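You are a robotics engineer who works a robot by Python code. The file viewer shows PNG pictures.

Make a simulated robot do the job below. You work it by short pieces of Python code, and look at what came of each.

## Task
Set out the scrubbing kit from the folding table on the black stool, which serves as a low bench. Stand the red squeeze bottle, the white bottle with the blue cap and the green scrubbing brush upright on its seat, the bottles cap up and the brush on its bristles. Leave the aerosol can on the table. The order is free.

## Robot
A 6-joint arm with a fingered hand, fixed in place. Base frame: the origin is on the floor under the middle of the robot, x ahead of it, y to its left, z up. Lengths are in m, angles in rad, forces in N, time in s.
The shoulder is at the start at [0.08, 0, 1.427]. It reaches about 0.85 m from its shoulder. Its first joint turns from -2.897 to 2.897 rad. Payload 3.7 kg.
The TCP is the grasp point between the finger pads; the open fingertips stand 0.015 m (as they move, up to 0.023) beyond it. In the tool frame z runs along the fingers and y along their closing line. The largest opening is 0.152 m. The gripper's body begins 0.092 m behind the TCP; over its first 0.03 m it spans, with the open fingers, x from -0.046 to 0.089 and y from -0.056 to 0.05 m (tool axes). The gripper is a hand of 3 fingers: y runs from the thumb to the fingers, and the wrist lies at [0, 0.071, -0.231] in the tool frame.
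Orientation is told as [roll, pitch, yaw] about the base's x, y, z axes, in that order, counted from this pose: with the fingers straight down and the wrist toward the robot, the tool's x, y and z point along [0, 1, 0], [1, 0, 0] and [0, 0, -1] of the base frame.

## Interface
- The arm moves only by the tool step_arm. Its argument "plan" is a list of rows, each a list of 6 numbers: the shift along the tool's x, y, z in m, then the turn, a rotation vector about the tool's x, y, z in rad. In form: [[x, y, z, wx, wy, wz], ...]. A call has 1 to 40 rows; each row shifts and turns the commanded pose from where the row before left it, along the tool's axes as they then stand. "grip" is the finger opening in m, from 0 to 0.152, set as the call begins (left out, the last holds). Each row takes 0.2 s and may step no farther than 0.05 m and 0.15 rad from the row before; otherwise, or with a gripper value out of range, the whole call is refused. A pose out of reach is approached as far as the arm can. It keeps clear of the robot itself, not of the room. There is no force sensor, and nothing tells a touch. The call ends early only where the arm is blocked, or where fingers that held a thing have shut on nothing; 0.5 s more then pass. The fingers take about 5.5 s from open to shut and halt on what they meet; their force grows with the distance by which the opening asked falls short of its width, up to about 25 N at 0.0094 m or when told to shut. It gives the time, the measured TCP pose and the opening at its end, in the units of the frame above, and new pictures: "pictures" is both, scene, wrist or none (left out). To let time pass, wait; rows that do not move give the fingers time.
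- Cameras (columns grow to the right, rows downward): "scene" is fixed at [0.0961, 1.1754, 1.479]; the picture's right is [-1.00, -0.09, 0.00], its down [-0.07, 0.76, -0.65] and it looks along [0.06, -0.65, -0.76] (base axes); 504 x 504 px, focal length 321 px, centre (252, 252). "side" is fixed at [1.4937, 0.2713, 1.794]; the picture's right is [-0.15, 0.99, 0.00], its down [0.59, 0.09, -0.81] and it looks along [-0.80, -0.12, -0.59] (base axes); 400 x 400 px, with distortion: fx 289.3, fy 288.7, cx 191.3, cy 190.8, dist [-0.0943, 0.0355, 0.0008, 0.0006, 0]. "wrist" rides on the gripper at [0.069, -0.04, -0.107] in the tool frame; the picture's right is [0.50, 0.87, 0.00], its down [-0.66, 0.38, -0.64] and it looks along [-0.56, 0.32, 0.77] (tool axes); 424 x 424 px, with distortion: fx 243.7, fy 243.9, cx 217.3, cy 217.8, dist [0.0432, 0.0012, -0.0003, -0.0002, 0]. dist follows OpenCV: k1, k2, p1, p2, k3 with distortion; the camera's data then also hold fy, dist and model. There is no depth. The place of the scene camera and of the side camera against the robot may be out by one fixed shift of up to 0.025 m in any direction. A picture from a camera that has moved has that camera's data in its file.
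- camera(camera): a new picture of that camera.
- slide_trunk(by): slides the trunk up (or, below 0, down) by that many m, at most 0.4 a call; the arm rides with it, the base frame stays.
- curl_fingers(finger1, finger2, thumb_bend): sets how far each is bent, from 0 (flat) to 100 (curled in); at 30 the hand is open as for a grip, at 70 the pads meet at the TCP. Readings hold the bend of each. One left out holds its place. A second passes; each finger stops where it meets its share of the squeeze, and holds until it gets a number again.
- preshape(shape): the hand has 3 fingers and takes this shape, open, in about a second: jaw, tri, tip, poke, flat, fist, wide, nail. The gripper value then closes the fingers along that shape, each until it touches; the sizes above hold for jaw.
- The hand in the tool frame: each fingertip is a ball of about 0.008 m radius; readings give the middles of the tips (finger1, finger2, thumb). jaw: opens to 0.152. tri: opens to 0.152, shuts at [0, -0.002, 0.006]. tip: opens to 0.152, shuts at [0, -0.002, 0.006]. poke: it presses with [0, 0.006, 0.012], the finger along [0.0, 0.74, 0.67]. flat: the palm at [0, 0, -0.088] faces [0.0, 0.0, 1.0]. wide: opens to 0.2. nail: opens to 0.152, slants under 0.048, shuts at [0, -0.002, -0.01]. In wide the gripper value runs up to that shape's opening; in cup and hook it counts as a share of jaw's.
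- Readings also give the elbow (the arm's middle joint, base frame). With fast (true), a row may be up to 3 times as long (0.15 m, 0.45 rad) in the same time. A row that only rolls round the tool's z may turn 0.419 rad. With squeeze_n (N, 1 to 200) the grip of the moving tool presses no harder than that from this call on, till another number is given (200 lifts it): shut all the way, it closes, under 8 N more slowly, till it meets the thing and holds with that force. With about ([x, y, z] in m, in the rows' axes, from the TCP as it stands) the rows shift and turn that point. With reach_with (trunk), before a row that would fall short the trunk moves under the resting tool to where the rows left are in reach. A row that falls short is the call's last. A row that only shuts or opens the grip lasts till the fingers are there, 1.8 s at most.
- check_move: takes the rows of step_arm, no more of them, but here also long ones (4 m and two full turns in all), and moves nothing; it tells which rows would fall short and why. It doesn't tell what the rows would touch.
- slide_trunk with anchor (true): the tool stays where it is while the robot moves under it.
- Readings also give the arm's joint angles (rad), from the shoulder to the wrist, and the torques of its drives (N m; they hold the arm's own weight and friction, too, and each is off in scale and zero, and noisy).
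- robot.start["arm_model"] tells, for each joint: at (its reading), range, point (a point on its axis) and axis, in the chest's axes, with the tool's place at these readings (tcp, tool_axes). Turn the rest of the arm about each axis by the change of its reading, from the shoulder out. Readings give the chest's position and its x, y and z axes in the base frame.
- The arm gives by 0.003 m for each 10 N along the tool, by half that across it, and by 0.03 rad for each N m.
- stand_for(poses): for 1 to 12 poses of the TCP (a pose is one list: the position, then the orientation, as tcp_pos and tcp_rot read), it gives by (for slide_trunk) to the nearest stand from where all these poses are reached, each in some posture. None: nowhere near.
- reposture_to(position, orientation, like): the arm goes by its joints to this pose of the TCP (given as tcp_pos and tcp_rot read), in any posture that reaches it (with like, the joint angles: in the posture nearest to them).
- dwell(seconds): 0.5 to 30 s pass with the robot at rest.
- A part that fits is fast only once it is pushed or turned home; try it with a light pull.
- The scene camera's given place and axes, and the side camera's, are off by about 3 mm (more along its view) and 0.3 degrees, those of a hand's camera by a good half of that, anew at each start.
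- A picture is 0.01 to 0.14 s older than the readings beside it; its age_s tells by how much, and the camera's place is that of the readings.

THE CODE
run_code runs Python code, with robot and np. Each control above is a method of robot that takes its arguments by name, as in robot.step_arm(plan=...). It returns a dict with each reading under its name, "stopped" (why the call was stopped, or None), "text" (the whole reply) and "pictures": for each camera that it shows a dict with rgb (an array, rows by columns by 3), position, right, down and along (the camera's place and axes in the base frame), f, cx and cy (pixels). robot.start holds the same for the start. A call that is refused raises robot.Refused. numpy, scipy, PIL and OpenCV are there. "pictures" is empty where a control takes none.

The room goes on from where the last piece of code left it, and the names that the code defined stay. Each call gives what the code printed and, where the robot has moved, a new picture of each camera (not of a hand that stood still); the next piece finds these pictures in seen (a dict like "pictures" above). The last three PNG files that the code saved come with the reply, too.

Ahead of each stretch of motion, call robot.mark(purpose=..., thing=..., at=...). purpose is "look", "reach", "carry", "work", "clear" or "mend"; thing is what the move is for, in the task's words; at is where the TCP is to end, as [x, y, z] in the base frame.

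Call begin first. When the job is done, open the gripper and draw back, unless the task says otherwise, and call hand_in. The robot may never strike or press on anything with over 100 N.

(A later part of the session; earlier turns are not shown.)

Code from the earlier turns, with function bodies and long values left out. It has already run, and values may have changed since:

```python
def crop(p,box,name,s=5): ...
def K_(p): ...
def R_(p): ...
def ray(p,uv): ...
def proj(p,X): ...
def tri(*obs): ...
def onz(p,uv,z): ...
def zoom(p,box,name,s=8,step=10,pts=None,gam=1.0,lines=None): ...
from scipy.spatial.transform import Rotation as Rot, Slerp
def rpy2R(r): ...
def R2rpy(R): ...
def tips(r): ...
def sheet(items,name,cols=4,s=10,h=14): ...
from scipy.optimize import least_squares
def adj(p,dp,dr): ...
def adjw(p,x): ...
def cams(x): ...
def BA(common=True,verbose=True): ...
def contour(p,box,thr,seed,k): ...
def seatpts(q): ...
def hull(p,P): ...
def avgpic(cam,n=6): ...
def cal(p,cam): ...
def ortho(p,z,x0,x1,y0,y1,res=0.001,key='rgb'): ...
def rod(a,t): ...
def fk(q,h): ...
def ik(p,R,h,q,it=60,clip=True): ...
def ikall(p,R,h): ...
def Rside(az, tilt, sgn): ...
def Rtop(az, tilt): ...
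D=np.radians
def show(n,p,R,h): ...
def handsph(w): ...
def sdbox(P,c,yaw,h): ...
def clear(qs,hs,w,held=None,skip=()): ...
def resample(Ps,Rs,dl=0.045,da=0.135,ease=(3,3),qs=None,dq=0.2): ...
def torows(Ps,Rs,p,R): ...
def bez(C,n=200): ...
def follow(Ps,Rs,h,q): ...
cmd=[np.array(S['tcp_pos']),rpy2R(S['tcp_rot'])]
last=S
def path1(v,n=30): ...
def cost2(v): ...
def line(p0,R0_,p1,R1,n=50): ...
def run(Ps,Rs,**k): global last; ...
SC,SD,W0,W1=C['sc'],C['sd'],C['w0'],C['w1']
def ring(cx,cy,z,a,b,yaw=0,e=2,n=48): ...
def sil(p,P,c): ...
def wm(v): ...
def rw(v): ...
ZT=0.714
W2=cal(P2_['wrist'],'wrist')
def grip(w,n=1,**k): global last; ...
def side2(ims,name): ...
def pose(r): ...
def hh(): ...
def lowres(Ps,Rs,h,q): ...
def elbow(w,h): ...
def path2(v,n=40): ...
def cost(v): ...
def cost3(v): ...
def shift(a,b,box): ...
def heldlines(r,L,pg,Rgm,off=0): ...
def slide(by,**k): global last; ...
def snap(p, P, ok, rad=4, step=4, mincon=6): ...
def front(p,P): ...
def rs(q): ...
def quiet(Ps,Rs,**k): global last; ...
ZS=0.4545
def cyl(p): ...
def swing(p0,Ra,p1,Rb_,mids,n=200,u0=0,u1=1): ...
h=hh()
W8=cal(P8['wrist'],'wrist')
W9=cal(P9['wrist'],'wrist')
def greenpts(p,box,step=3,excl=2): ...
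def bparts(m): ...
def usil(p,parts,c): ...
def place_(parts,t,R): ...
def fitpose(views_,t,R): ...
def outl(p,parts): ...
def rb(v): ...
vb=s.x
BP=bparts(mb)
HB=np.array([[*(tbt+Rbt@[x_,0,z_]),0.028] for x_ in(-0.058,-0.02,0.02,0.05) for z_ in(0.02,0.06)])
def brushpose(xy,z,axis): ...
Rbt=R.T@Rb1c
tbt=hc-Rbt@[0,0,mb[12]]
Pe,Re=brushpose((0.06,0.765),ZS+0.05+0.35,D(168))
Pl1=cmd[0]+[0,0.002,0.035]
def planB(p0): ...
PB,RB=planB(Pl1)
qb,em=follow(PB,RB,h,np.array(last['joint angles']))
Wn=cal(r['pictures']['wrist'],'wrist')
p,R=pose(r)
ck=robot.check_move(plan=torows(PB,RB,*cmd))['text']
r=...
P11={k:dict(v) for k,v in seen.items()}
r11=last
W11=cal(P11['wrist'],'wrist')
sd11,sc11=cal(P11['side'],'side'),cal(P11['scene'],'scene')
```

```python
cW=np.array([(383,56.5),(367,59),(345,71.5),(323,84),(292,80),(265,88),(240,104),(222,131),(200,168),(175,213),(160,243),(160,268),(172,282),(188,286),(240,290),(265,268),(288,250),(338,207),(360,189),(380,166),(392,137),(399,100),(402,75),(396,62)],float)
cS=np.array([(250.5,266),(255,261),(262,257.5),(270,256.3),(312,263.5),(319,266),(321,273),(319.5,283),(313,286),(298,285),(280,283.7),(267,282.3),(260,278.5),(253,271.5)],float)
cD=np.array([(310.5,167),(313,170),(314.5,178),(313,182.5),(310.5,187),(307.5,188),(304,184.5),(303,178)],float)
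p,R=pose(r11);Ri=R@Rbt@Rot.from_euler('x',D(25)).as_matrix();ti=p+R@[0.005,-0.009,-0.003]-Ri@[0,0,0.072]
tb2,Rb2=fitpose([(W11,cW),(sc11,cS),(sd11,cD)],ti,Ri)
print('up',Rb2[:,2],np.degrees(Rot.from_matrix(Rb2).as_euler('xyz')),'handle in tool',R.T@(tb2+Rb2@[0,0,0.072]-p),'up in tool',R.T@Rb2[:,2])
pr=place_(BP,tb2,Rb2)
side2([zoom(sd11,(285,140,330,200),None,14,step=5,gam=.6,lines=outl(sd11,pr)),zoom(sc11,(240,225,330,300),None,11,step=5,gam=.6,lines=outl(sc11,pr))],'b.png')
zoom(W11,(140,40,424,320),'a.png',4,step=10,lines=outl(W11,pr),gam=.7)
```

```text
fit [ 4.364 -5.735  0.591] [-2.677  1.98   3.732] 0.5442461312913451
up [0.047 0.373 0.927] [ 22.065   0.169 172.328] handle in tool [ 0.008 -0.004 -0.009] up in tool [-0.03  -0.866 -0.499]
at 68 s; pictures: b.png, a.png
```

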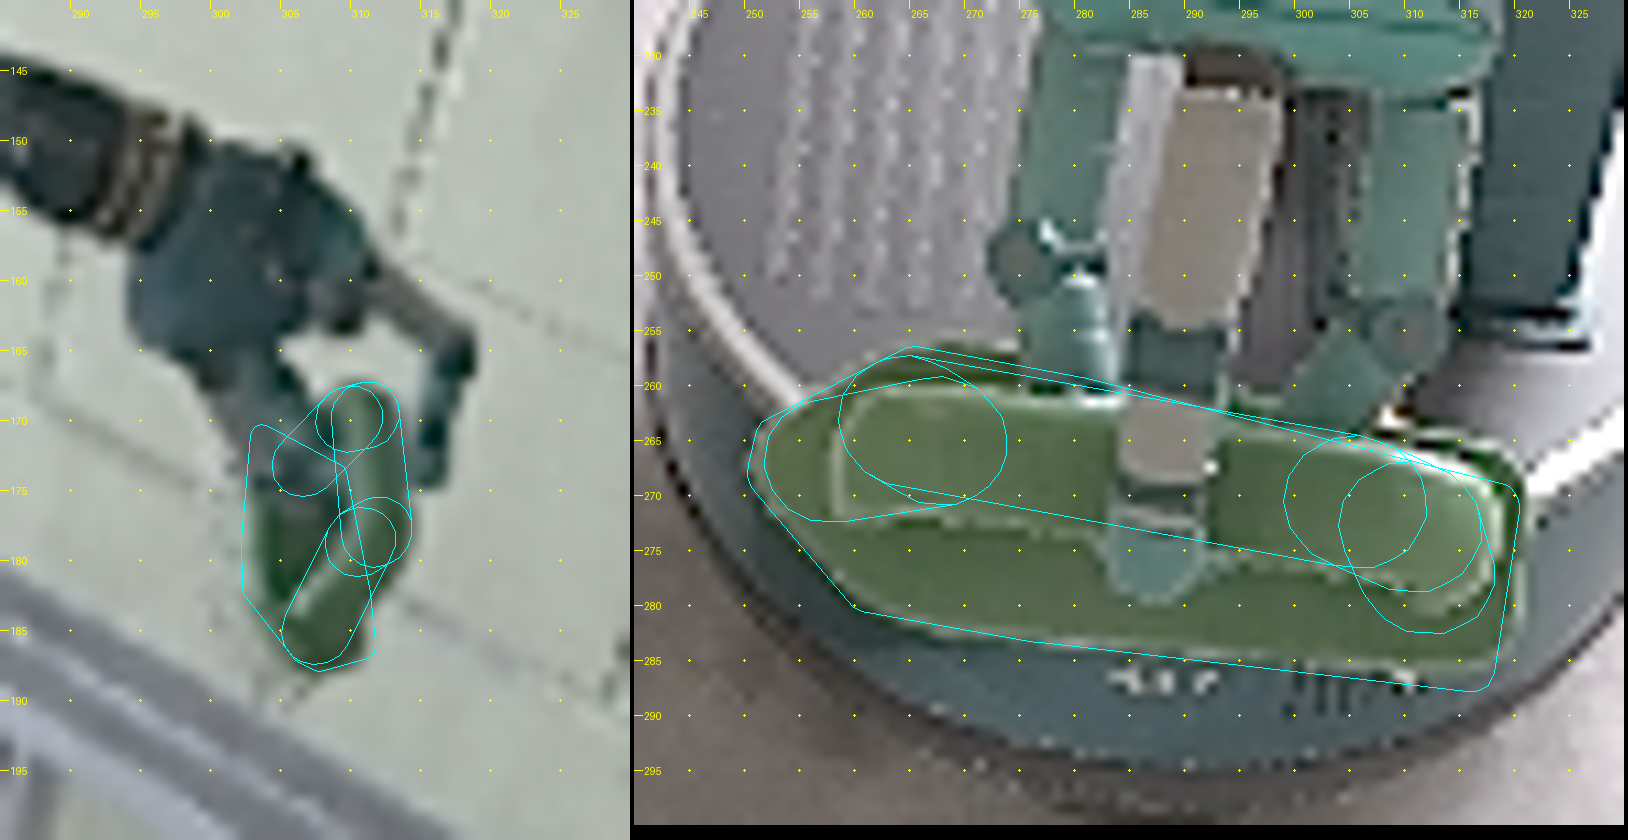

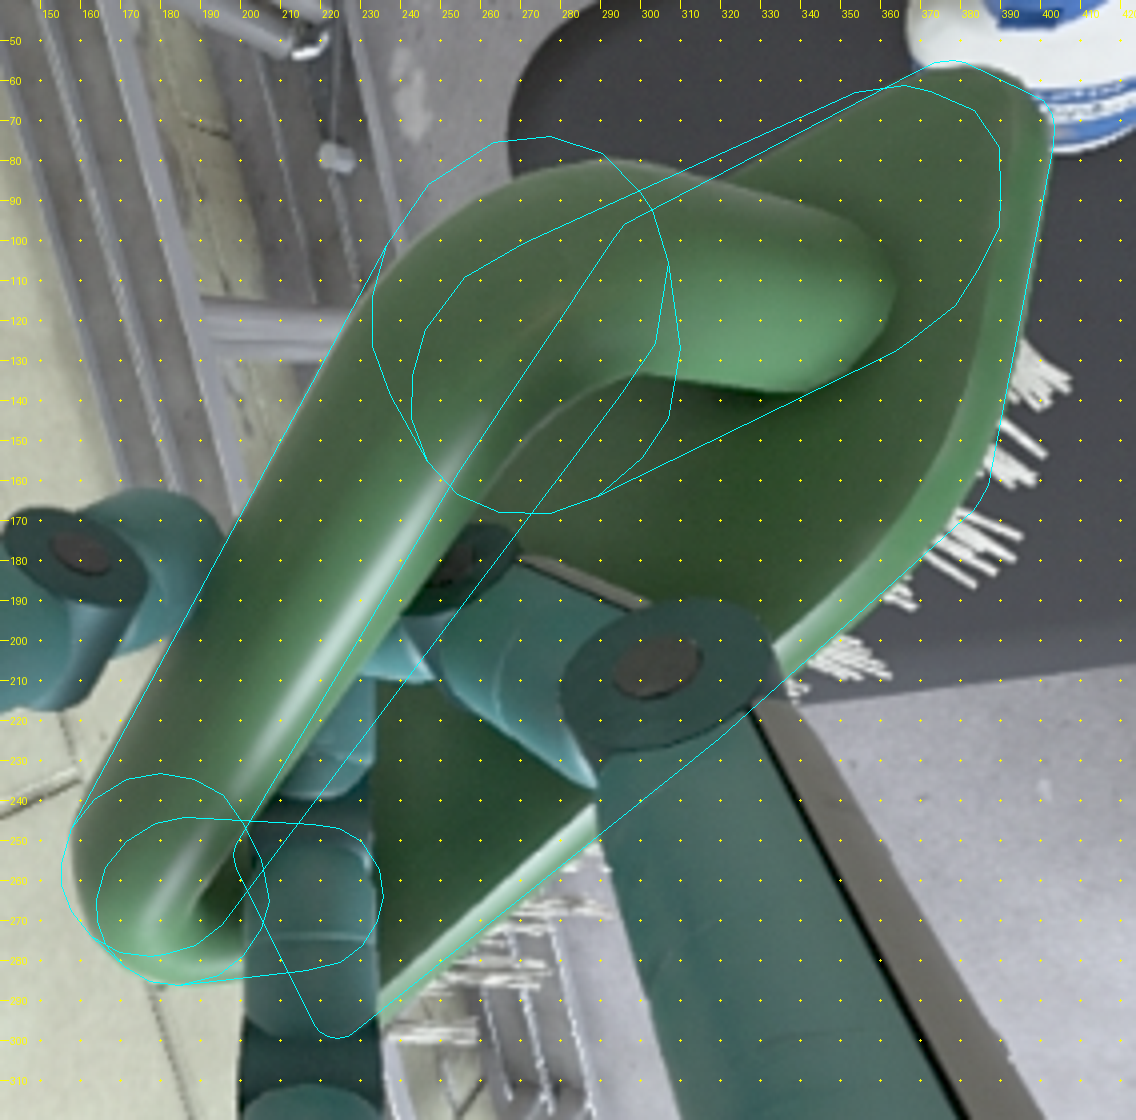

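```python
k=np.arange(60)+.5;SP=np.c_[np.sqrt(1-(1-k/30)**2)*np.cos(k*2.39996),np.sqrt(1-(1-k/30)**2)*np.sin(k*2.39996),1-k/30]
def bparts(m):
    xn,x1,x2,xr,wn,w1,w2,wr_,zb,tb,ry,rz,zh,pa,pb,ca,cb_,da_,db_,rp=m
    base=np.vstack([SP*tb+[x_,s_*w_,zb] for x_,w_ in((xn,wn),(x1,w1),(x2,w2),(xr-0.006,wr_),(xr,wr_-0.006)) for s_ in(-1,1)])
    def bend(p0,c,d):
        A=np.array([p0,zb+tb]);Cc=np.array([c,zh]);u=(A-Cc)/np.linalg.norm(A-Cc);a=Cc+u*abs(d);b=Cc+[d,0]
        return [A]+[(1-t)**2*a+2*t*(1-t)*Cc+t*t*b for t in(0,.33,.67,1)]
    N=np.array(bend(pa,ca,da_)+bend(pb,cb_,-db_)[::-1]);d=np.diff(N,axis=0);d/=np.linalg.norm(d,axis=1)[:,None];Tn=np.vstack([d[:1],d[:-1]+d[1:],d[-1:]]);Tn/=np.linalg.norm(Tn,axis=1)[:,None]
    th=np.linspace(0,2*np.pi,20,endpoint=False);rr=np.interp(np.arange(10),[0,4,5,9],[rp,rz,rz,rp])
    rg=[np.c_[n[0]-t[1]*q*np.cos(th),ry*np.sin(th),n[1]+t[0]*q*np.cos(th)] for n,t,q in zip(N,Tn,rr)]
    return [base]+[np.vstack([a,b]) for a,b in zip(rg[:-1],rg[1:])]
data=[(0,W8,[(295,23),(280,29),(260,39.5),(243,55),(309,40),(308,70),(304,97),(290,120),(270,142),(245,174),(222,202),(214,205.5)],[(229,82),(210,119),(190,158),(178,186),(185,201),(197,204.5),(215,178),(240,135),(260,104),(276,86),(294,64),(275,47.5),(257,51),(241,63)]),
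(0,W9,[(328,26.5),(305,35),(280,45.5),(255,62),(238,84),(220,121),(200,163),(347,47),(344,85),(339,115),(292,177),(260,208),(228,240)],[(233,114),(210,152),(180,201),(161,242),(170,258),(186,263),(210,238),(240,196),(274,147),(305,116),(324,85),(295,61),(266,73)]),
(0,W1,[(67.5,178),(72,175),(85,179.5),(100,187),(115,197),(130,207.5),(132.5,211),(100,203.5),(88,196)],[(71,197),(75,207),(85,213.5),(100,221.5),(113,227),(122,223.5),(125.5,215),(116.5,214),(110,216.5),(95,207.5),(83,199),(73,187)]),
(0,W2,[(100,133.5),(120,146),(140,158.5),(153,167),(120,156.5),(105,148)],[(84.5,153),(89,162.5),(100,169.5),(120,179),(138,185.5),(145,177),(137,171),(130,174),(110,165),(97,156)]),
(1,W11,[(383,56.5),(367,59),(345,71.5),(323,84),(240,290),(265,268),(288,250),(338,207),(360,189),(380,166),(392,137),(399,100),(402,75),(396,62)],[(340,90),(320,85),(292,80),(265,88),(240,104),(222,131),(200,168),(175,213),(160,243),(160,268),(172,282),(188,286),(205,240),(235,197),(255,167),(275,142),(300,133),(335,138),(364,112)]),
(1,sc11,cS,[(258,267),(265,260.3),(280,261.3),(300,264),(317,269),(313,280.5),(300,276.5),(278,273.3),(265,271.5)]),
(1,sd11,[(310.5,187),(307.5,188),(304,184.5),(303,178)],[(310.5,167),(313,170),(314.5,178),(313,182.5),(310,172)])]
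m0=np.array([-0.076,-0.05,-0.035,0.072,0.004,0.021,0.024,0.018,0.029,0.005,0.012,0.008,0.072,-0.053,0.063,-0.048,0.06,0.02,0.02,0.008])
sig=np.full(20,0.006);sig[9]=0.001
def poses_(v): return [(np.array([v[0],v[1],ZT]),Rot.from_euler('z',v[2]).as_matrix()),(tb2+v[3:6],Rb2@Rot.from_rotvec(v[6:9]).as_matrix())]
def rb(v):
    pp=bparts(v[9:]);PS=[place_(pp,*q) for q in poses_(v)];out=[]
    for i,p,cb_,ch in data: out+=[usil(p,PS[i][:1],cb_),usil(p,PS[i][1:],ch)]
    return np.r_[np.concatenate(out),(v[9:]-m0)/sig]
s=least_squares(rb,np.r_[vb[:3],np.zeros(6),m0],x_scale=0.01,loss='soft_l1',max_nfev=25);vb2=s.x;mb=vb2[9:];print(vb2.round(4).tolist(),np.median(abs(s.fun)))
BP=bparts(mb);tb3,Rb3=poses_(vb2)[1]
p,R=pose(r11)
print('up',Rb3[:,2],np.degrees(Rot.from_matrix(Rb3).as_euler('xyz')),'handle in tool',R.T@(tb3+Rb3@[0,0,mb[12]]-p),'up in tool',R.T@Rb3[:,2])
print('tips in brush',(tips(r11)-tb3)@Rb3)
pr=place_(BP,tb3,Rb3)
side2([zoom(sd11,(285,140,330,200),None,14,step=5,gam=.6,lines=outl(sd11,pr)),zoom(sc11,(240,225,330,300),None,11,step=5,gam=.6,lines=outl(sc11,pr))],'b.png')
zoom(W11,(140,40,424,320),'a.png',4,step=10,lines=outl(W11,pr),gam=.7)
```

```text
[0.3896, -0.6486, 0.311, 0.0004, 0.0003, 0.0001, 0.005, -0.0031, -0.0015, -0.0752, -0.0526, -0.0364, 0.0769, 0.0038, 0.0229, 0.0255, 0.0185, 0.028, 0.005, 0.0124, 0.0078, 0.0759, -0.0555, 0.0622, -0.0497, 0.0627, 0.022, 0.0203, 0.009] 0.5312890149020788
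up [0.051 0.377 0.925] [ 22.351   0.039 172.184] handle in tool [ 0.008 -0.008 -0.011] up in tool [-0.027 -0.869 -0.495]
tips in brush [[ 0.003 -0.01   0.059]
 [ 0.015 -0.008  0.059]
 [ 0.007 -0.02   0.081]]
at 68 s; pictures: b.png, a.png
```

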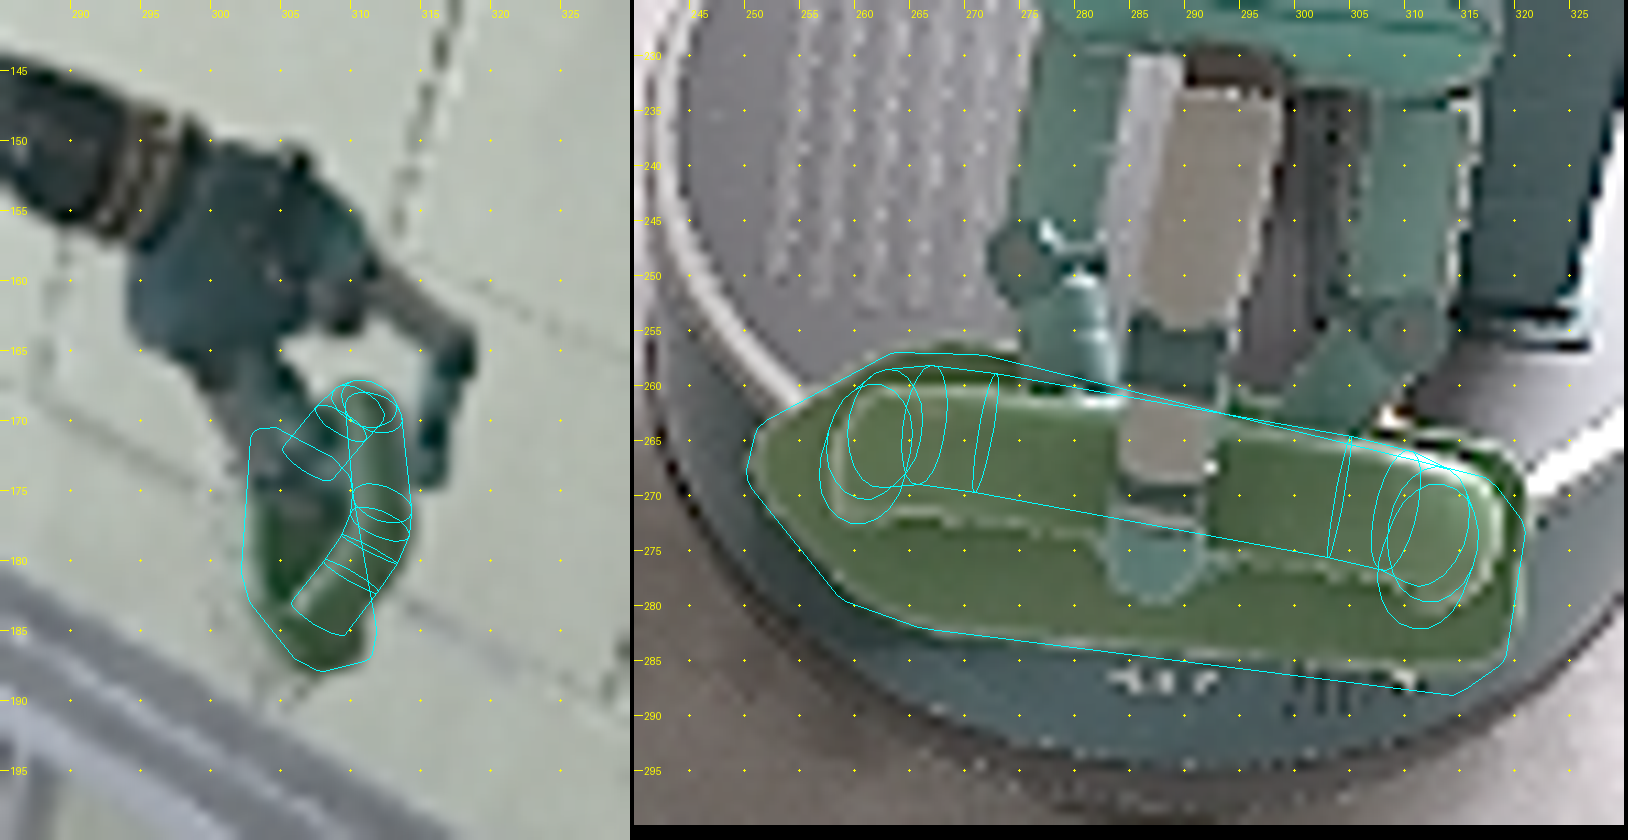

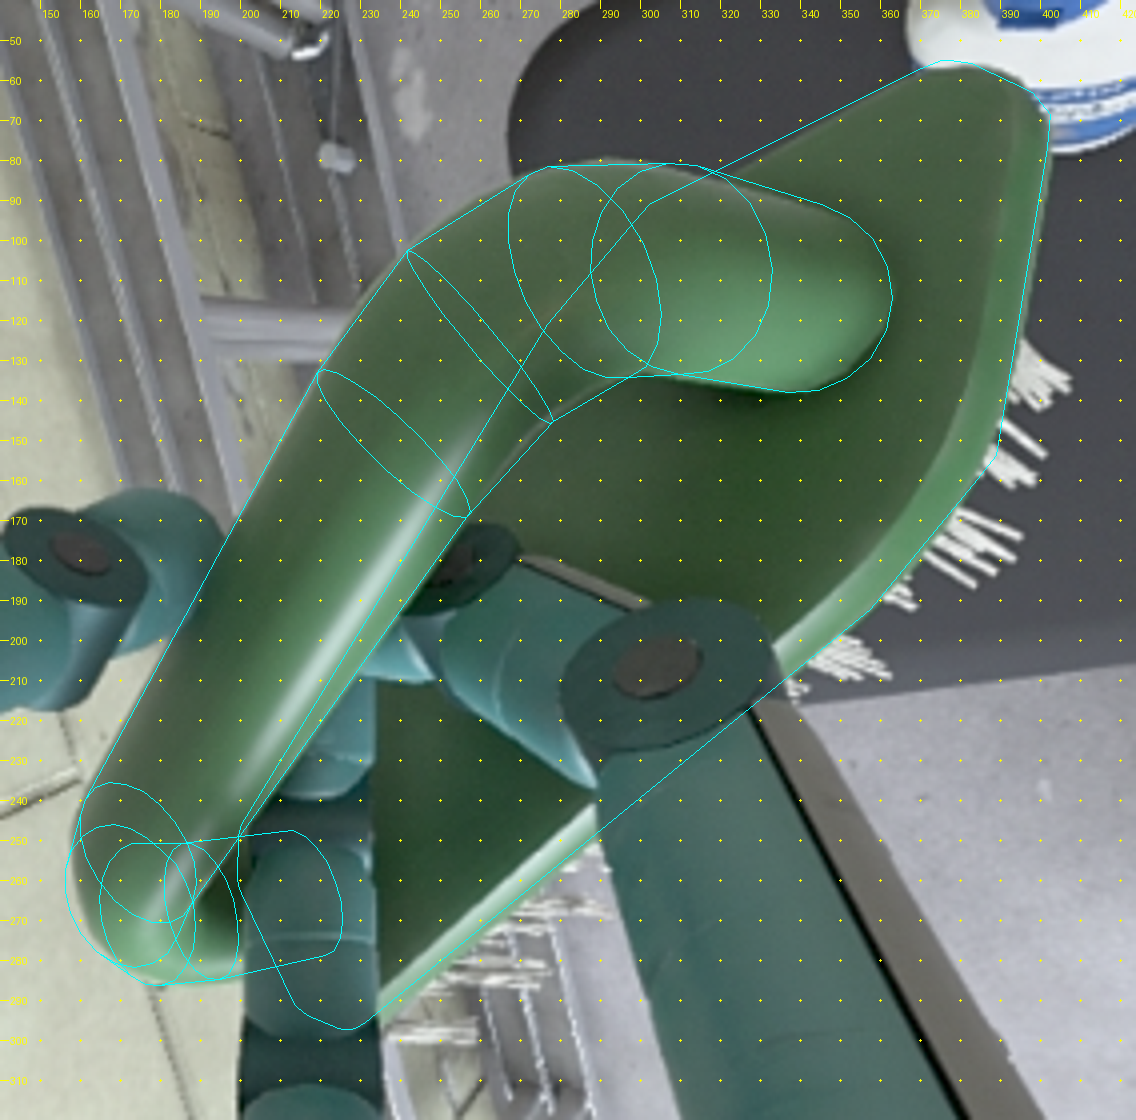

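```python
def bparts2(m):
    pp=bparts(m[:20]);nz,sl,tw=m[20:23]
    pp[0]=pp[0]+np.c_[np.zeros((len(pp[0]),2)),nz*np.clip((-0.036-pp[0][:,0])/0.04,0,None)**2]
    for i in range(1,len(pp)):
        P=pp[i].copy();P[:,2]+=sl*P[:,0]/0.05*np.clip((P[:,2]-0.033)/0.04,0,1);P[:,1]*=1+tw/0.012*P[:,0]/0.05;pp[i]=P
    return pp
data2=data+[(0,SC,[(245,83.5),(216,86),(225,88.2),(238,86.8)],[(225,74.6),(235,73.8),(217,80),(241,79),(228,78.3)]),(0,SD,[(50.5,221),(55,223),(59.5,221),(63.7,208)],[(57,201),(50.3,213),(52.3,206.5)])]
wt=[.6,.5,1,1,.5,2,2,1.5,1.5]
mm0=np.r_[m0,0,0,0];sg=np.r_[sig,.005,.004,.002]
def rb(v):
    pp=bparts2(v[9:32]);PS=[place_(pp,*q) for q in poses_(v)];out=[]
    for (i,p,cb_,ch),w_ in zip(data2,wt):
        o=v[32:34]*100 if p is sc11 else v[34:36]*100 if p is sd11 else 0
        out+=[w_*usil(p,PS[i][:1],np.array(cb_)+o),w_*usil(p,PS[i][1:],np.array(ch)+o)]
    return np.r_[np.concatenate(out),(v[9:32]-mm0)/sg,v[32:]*100/0.5]
v0=np.r_[vb2,0,0,0,0,0,0,0];v0[7]-=D(5)
s=least_squares(rb,v0,x_scale=[.01,.01,.1,.01,.01,.01,.1,.1,.1]+[.01]*27,max_nfev=25);vb3=s.x;mb=vb3[9:32];print(vb3.round(4).tolist(),np.median(abs(s.fun)),s.cost)
BP=bparts2(mb);tb3,Rb3=poses_(vb3)[1]
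p,R=pose(r11)
print('up',Rb3[:,2],np.degrees(Rot.from_matrix(Rb3).as_euler('xyz')),'handle in tool',R.T@(tb3+Rb3@[0,0,mb[12]]-p),'up in tool',R.T@Rb3[:,2])
print('tips in brush',(tips(r11)-tb3)@Rb3)
pr=place_(BP,tb3,Rb3)
side2([zoom(sd11,(285,140,330,200),None,14,step=5,gam=.6,lines=outl(sd11,pr)),zoom(sc11,(240,225,330,300),None,11,step=5,gam=.6,lines=outl(sc11,pr))],'b.png')
zoom(W11,(140,40,424,320),'a.png',4,step=10,lines=outl(W11,pr),gam=.7)
```

```text
[0.3897, -0.6489, 0.3059, -0.0013, -0.0042, 0.0015, 0.1249, -0.0403, 0.0292, -0.0751, -0.053, -0.0375, 0.0755, 0.0033, 0.022, 0.0251, 0.0186, 0.0289, 0.0055, 0.0129, 0.0093, 0.0735, -0.055, 0.0624, -0.0489, 0.0646, 0.0254, 0.0176, 0.0091, 0.0009, -0.0013, 0.0, -0.0057, 0.0063, 0.001, 0.0021] 0.3938684507639181 34.67531583350994
up [0.101 0.479 0.872] [ 29.209  -2.638 172.838] handle in tool [ 0.01  -0.007 -0.006] up in tool [ 0.006 -0.922 -0.386]
tips in brush [[ 0.004 -0.008  0.061]
 [ 0.015 -0.006  0.06 ]
 [ 0.009 -0.015  0.084]]
at 68 s; pictures: b.png, a.png
```

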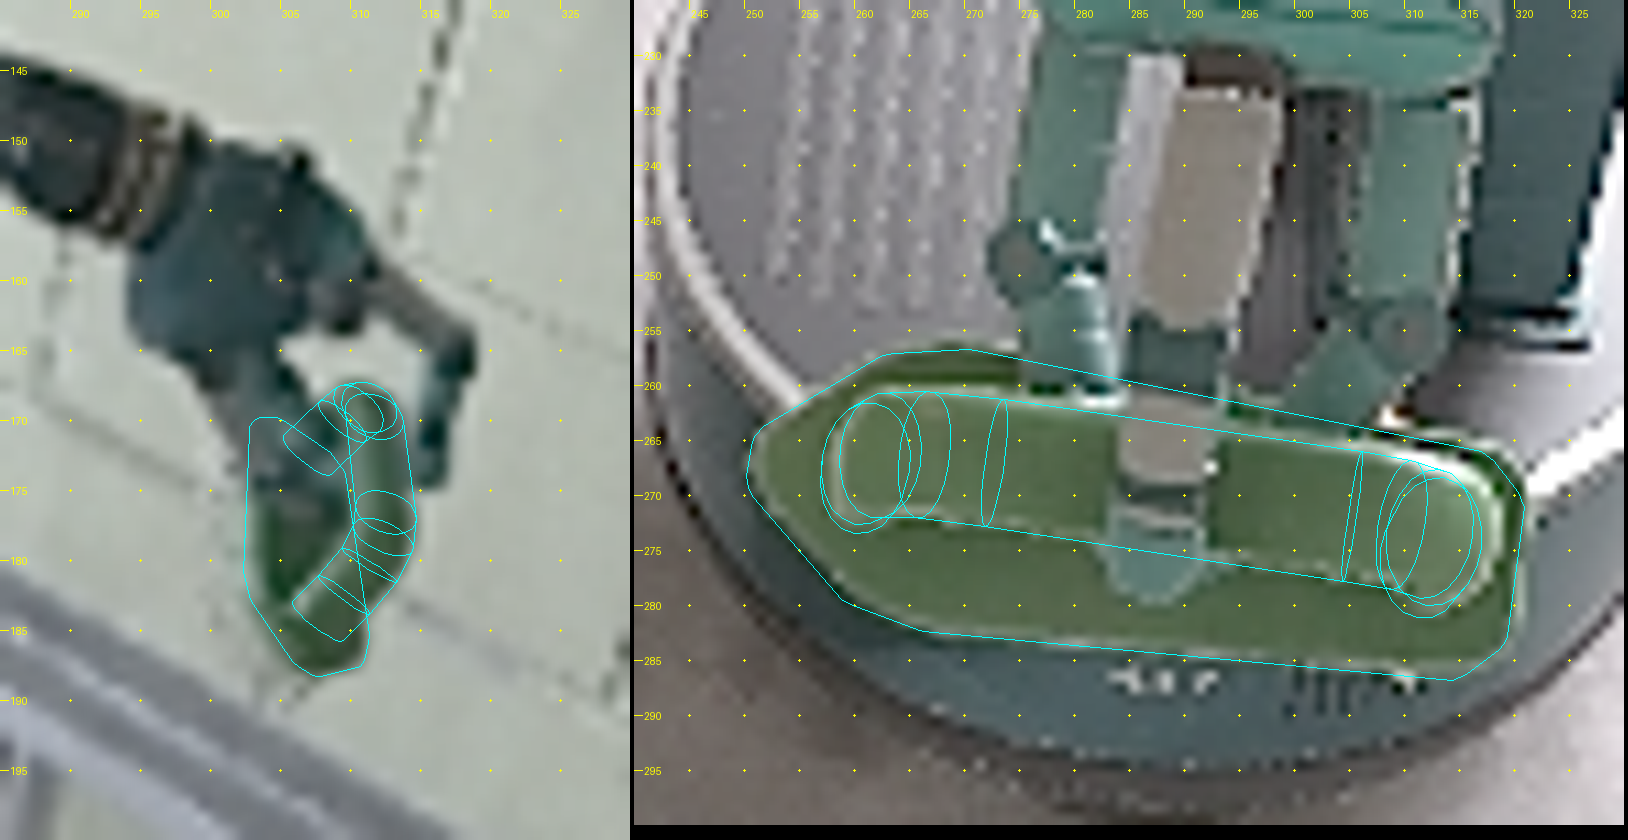

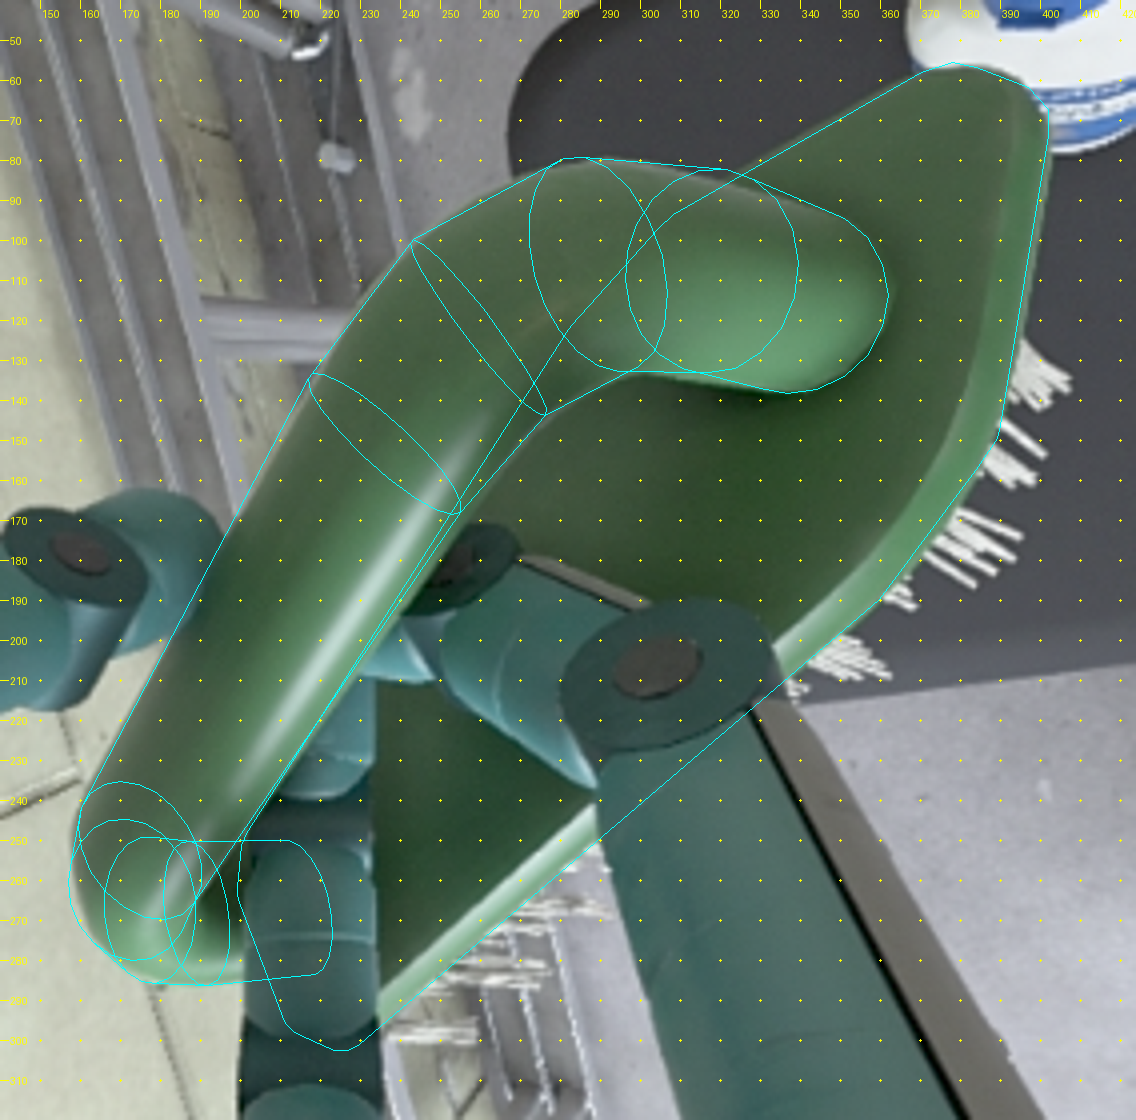

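```python
tbt,Rbt=R.T@(tb3-p),R.T@Rb3
HB=np.array([[*(tbt+Rbt@[x_,0,z_]),0.028] for x_ in(-0.055,-0.02,0.02,0.055) for z_ in(0.028,0.058)])
Pe,Re=brushpose((0.062,0.765),ZS+0.03+0.40,D(166))
P2,R2=resample(*line(cmd[0],cmd[1],Pe,Re),dl=0.02,da=0.06,ease=(2,2));qn=np.array(last['joint angles'])
q2,em=follow(P2,R2,h,qn);print(Pe,em);print(q2)
qf,e=ik(Pe-[0,0,0.435],Re,h-0.4,q2[-1]);print(qf,e,fk(qf,h-.4)[2],clear([qf],h-0.4,0.03,HB,skip=('brush',)))
db=-Rot.from_euler('z',D(166)).as_matrix()[:,1]
qg,e=ik(Pe-[0,0,0.43]-0.06*db,Re,h-0.4,qf);print(db,qg,e)
print(robot.check_move(plan=torows(P2,R2,*cmd))['text'])
```

```text
[0.054 0.77  0.949] 3.89607299663782e-05
[[-1.68   0.978  0.     0.921 -0.52  -0.585 -2.632]
 [-1.689  0.951  0.     0.946 -0.614 -0.546 -2.553]
 [-1.698  0.928  0.     0.961 -0.728 -0.508 -2.454]
 [-1.707  0.909  0.     0.966 -0.866 -0.471 -2.33 ]
 [-1.715  0.893  0.     0.962 -1.032 -0.441 -2.177]
 [-1.723  0.882  0.     0.948 -1.228 -0.421 -1.992]
 [-1.731  0.875  0.     0.924 -1.447 -0.417 -1.784]
 [-1.738  0.873  0.     0.889 -1.673 -0.432 -1.567]
 [-1.745  0.876  0.     0.841 -1.888 -0.467 -1.358]
 [-1.748  0.881  0.     0.812 -1.987 -0.493 -1.262]]
[-1.748  0.899  0.     0.641 -2.212 -0.571 -1.001] 0.000153786645900762 [[ 0.08  -0.     0.865]
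 [ 0.08  -0.     0.766]
 [ 0.029  0.284  0.581]
 [ 0.015  0.366  0.544]
 [-0.017  0.541  0.538]
 [ 0.003  0.605  0.559]] {('hand', 'white'): (0.088, 0), ('hand', 'wcap'): (0.095, 0), ('hand', 'seat'): (0.028, 0), ('arm', 'column'): (0.059, 0), ('arm', 'seat'): (0.064, 0), ('held', 'white'): (0.042, 0), ('held', 'wcap'): (0.093, 0), ('held', 'seat'): (-0.01, 0)}
[ 0.242  0.97  -0.   ] [-1.797  0.644  0.     1.169 -1.758 -0.504 -1.533] 1.642709167120225e-07
every row is in reach
fingertips at the last pose, as now bent (base frame): [[0.059, 0.772, 0.945], [0.048, 0.774, 0.945], [0.056, 0.781, 0.968]]
at 68 s; pictures: scene, wrist, side
```

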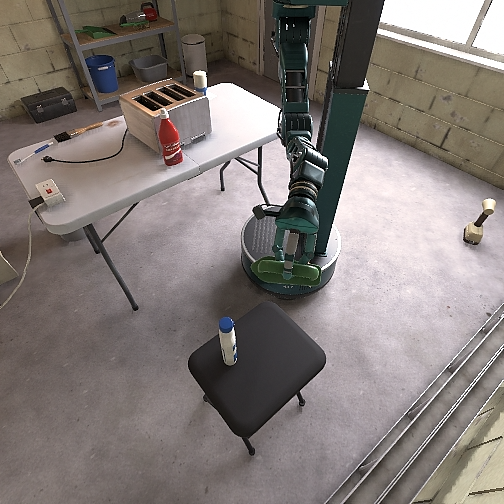

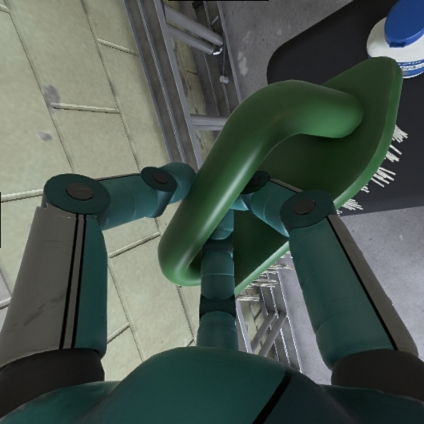

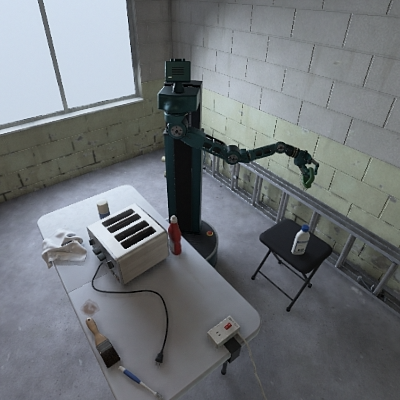

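```python
robot.mark(purpose='carry',thing='green scrubbing brush',at=(Pe-[0,0,0.43]).tolist())
r=run(P2,R2)
P12={c:robot.camera(camera=c)['pictures'][c] for c in('scene','side','wrist')}; r12=last
def showbrush(P,r,b1,b2):
    p,R=pose(r);pr=place_(BP,p+R@tbt,R@Rbt);a,b,w=cal(P['side'],'side'),cal(P['scene'],'scene'),cal(P['wrist'],'wrist')
    side2([zoom(a,b1,None,14,step=5,gam=.6,lines=outl(a,pr)),zoom(b,b2,None,11,step=5,gam=.6,lines=outl(b,pr))],'b.png')
    zoom(w,(140,40,424,320),'a.png',3,step=10,lines=outl(w,pr),gam=.7)
showbrush(P12,r12,(285,140,330,200),(240,215,330,300))
```

```text
t: 70.7
tcp_pos: [0.0523, 0.7683, 0.9501]
tcp_rot: [0.012, 1.174, -1.855]
grip_width: 0.0174
shape: jaw
bend: [71.0, 71.0, 61.0]
fingertips: [[0.005, 0.0022, 0.006], [-0.0061, 0.0032, 0.0039], [0.0005, -0.0222, 0.004]]
joint angles: [-1.749, 0.873, 0.0, 0.831, -1.972, -0.489, -1.278]
joint torques: [0.41, 17.68, 0.45, 6.43, -0.63, -0.27, 0.07]
elbow: [0.031, 0.2798, 0.9724]
joints allow a turn about the tool's z of: [0.873, -0.349]
trunk travel left (down, up): [-0.527, 0.313]
chest position: [-0.0015, 0.0001, 1.1659]
chest axes: [[1.0, 0.0, 0.0001], [0.0, 1.0, -0.0005], [-0.0001, 0.0005, 1.0]]
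err [-1.215 -2.103  0.698] [0.005 0.077 0.022]
at 71 s; pictures: scene, wrist, side, b.png, a.png
```

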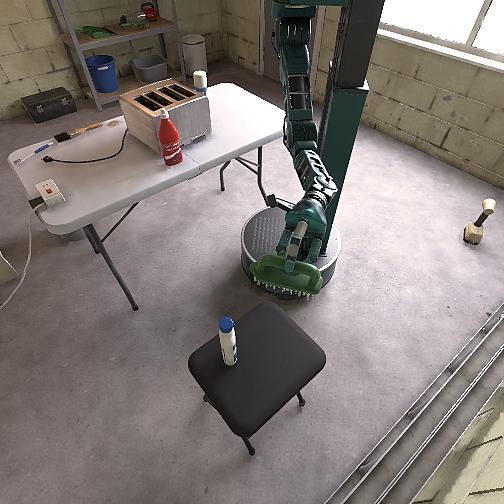

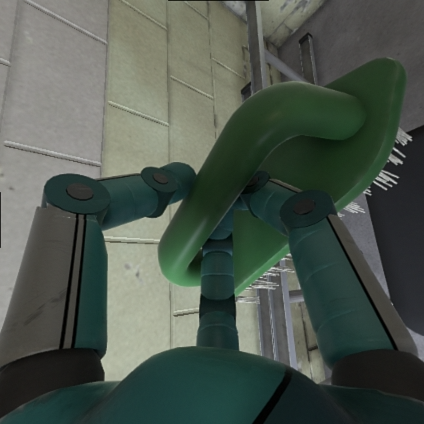

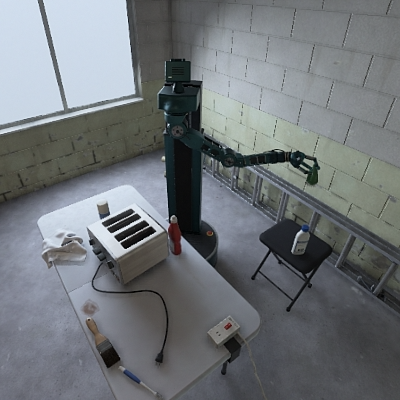

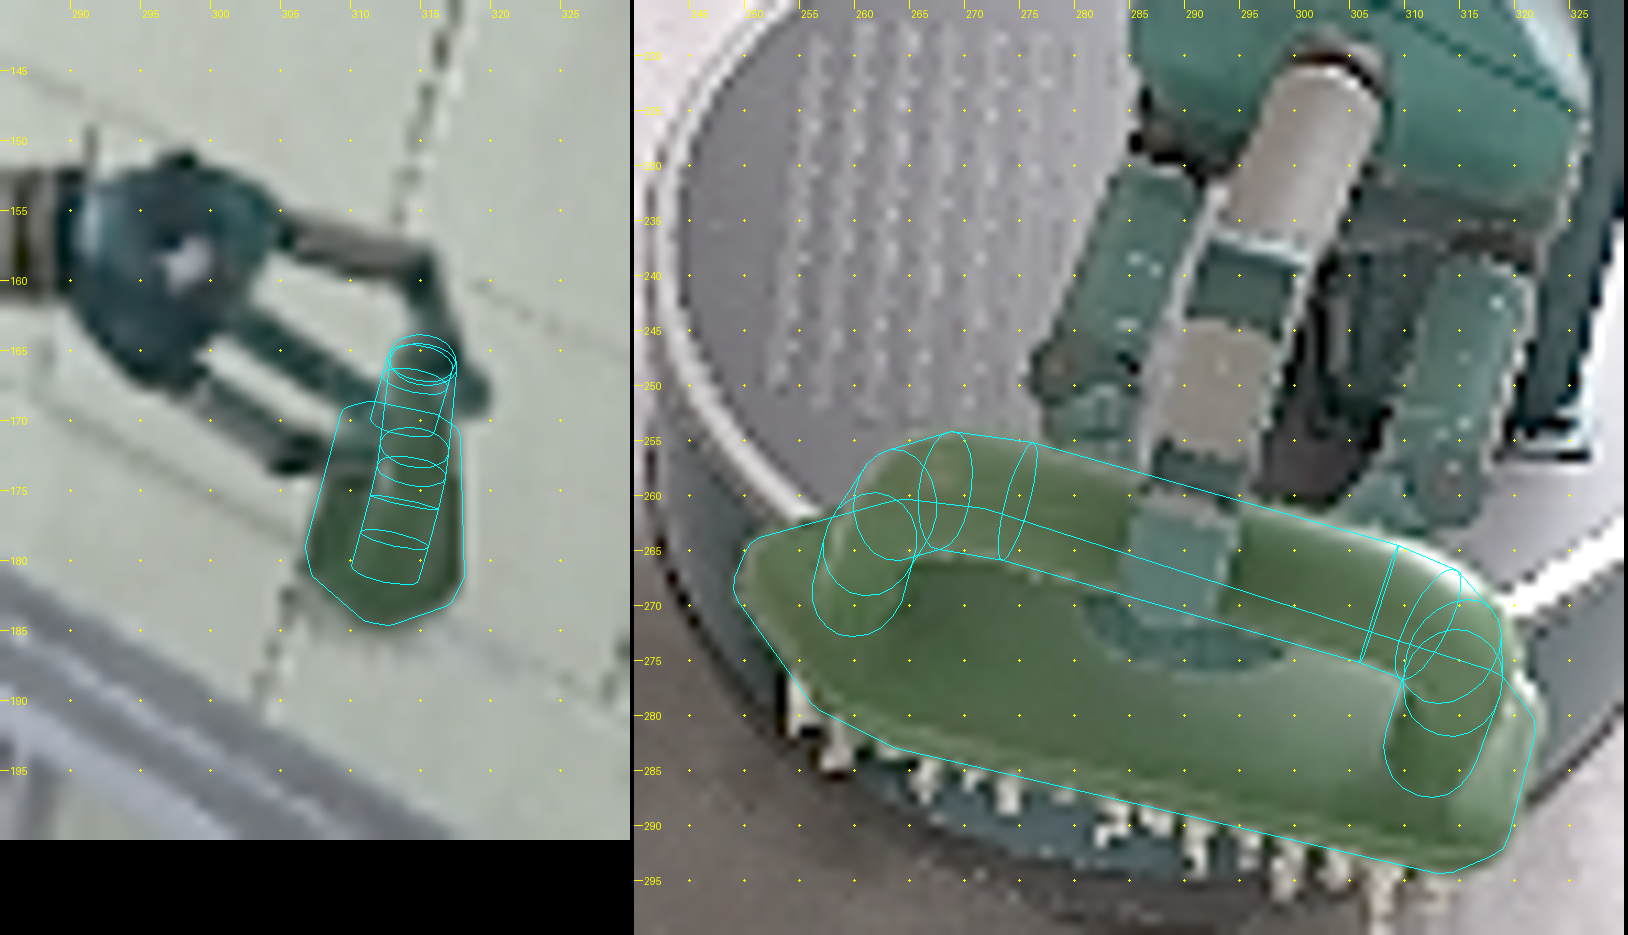

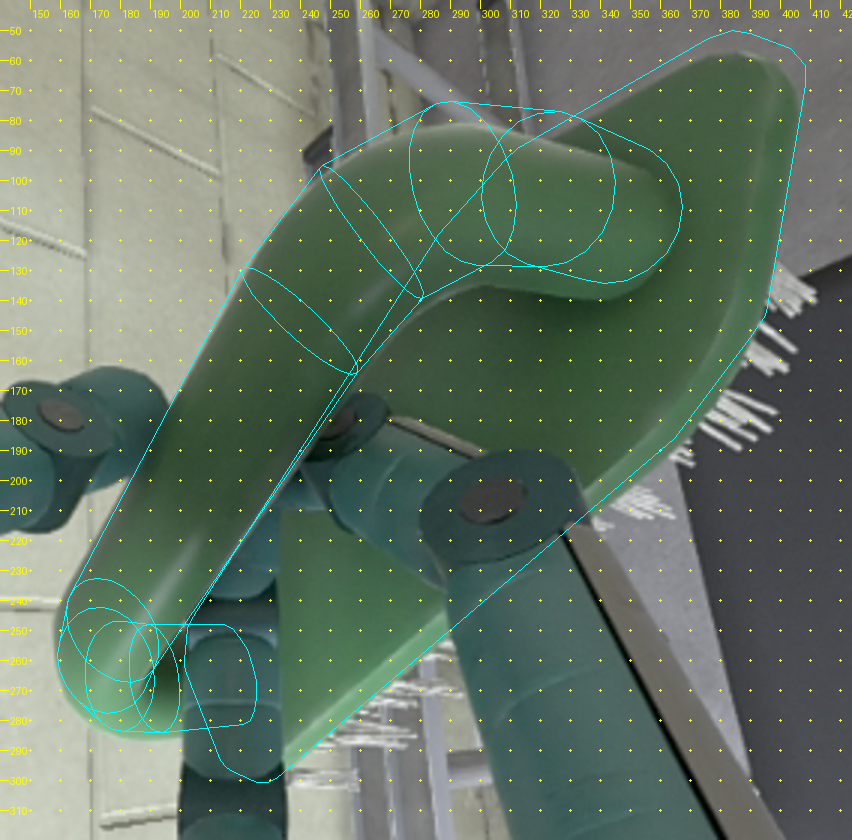

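```python
r=slide(-0.4); h=hh()
P13={c:robot.camera(camera=c)['pictures'][c] for c in('scene','side','wrist')}; r13=last
showbrush(P13,r13,(262,205,317,262),(235,305,320,380))
```

```text
t: 76.1
tcp_pos: [0.0528, 0.7689, 0.5501]
tcp_rot: [0.012, 1.174, -1.857]
grip_width: 0.0174
shape: jaw
bend: [71.0, 71.0, 61.0]
fingertips: [[0.005, 0.0022, 0.006], [-0.0061, 0.0032, 0.0039], [0.0005, -0.0222, 0.004]]
joint angles: [-1.749, 0.871, 0.0, 0.836, -1.965, -0.487, -1.285]
joint torques: [-0.03, 17.85, 0.75, 6.32, -0.68, -0.37, 0.11]
elbow: [0.0306, 0.2782, 0.5715]
trunk travel left (down, up): [-0.127, 0.713]
chest position: [0.0009, -0.0001, 0.7658]
chest axes: [[1.0, 0.0, 0.0], [0.0, 1.0, -0.0004], [0.0, 0.0004, 1.0]]
cmd [0.054 0.77  0.549] err [-0.715 -1.503  0.698]
at 76 s; pictures: scene, wrist, side, b.png, a.png
```

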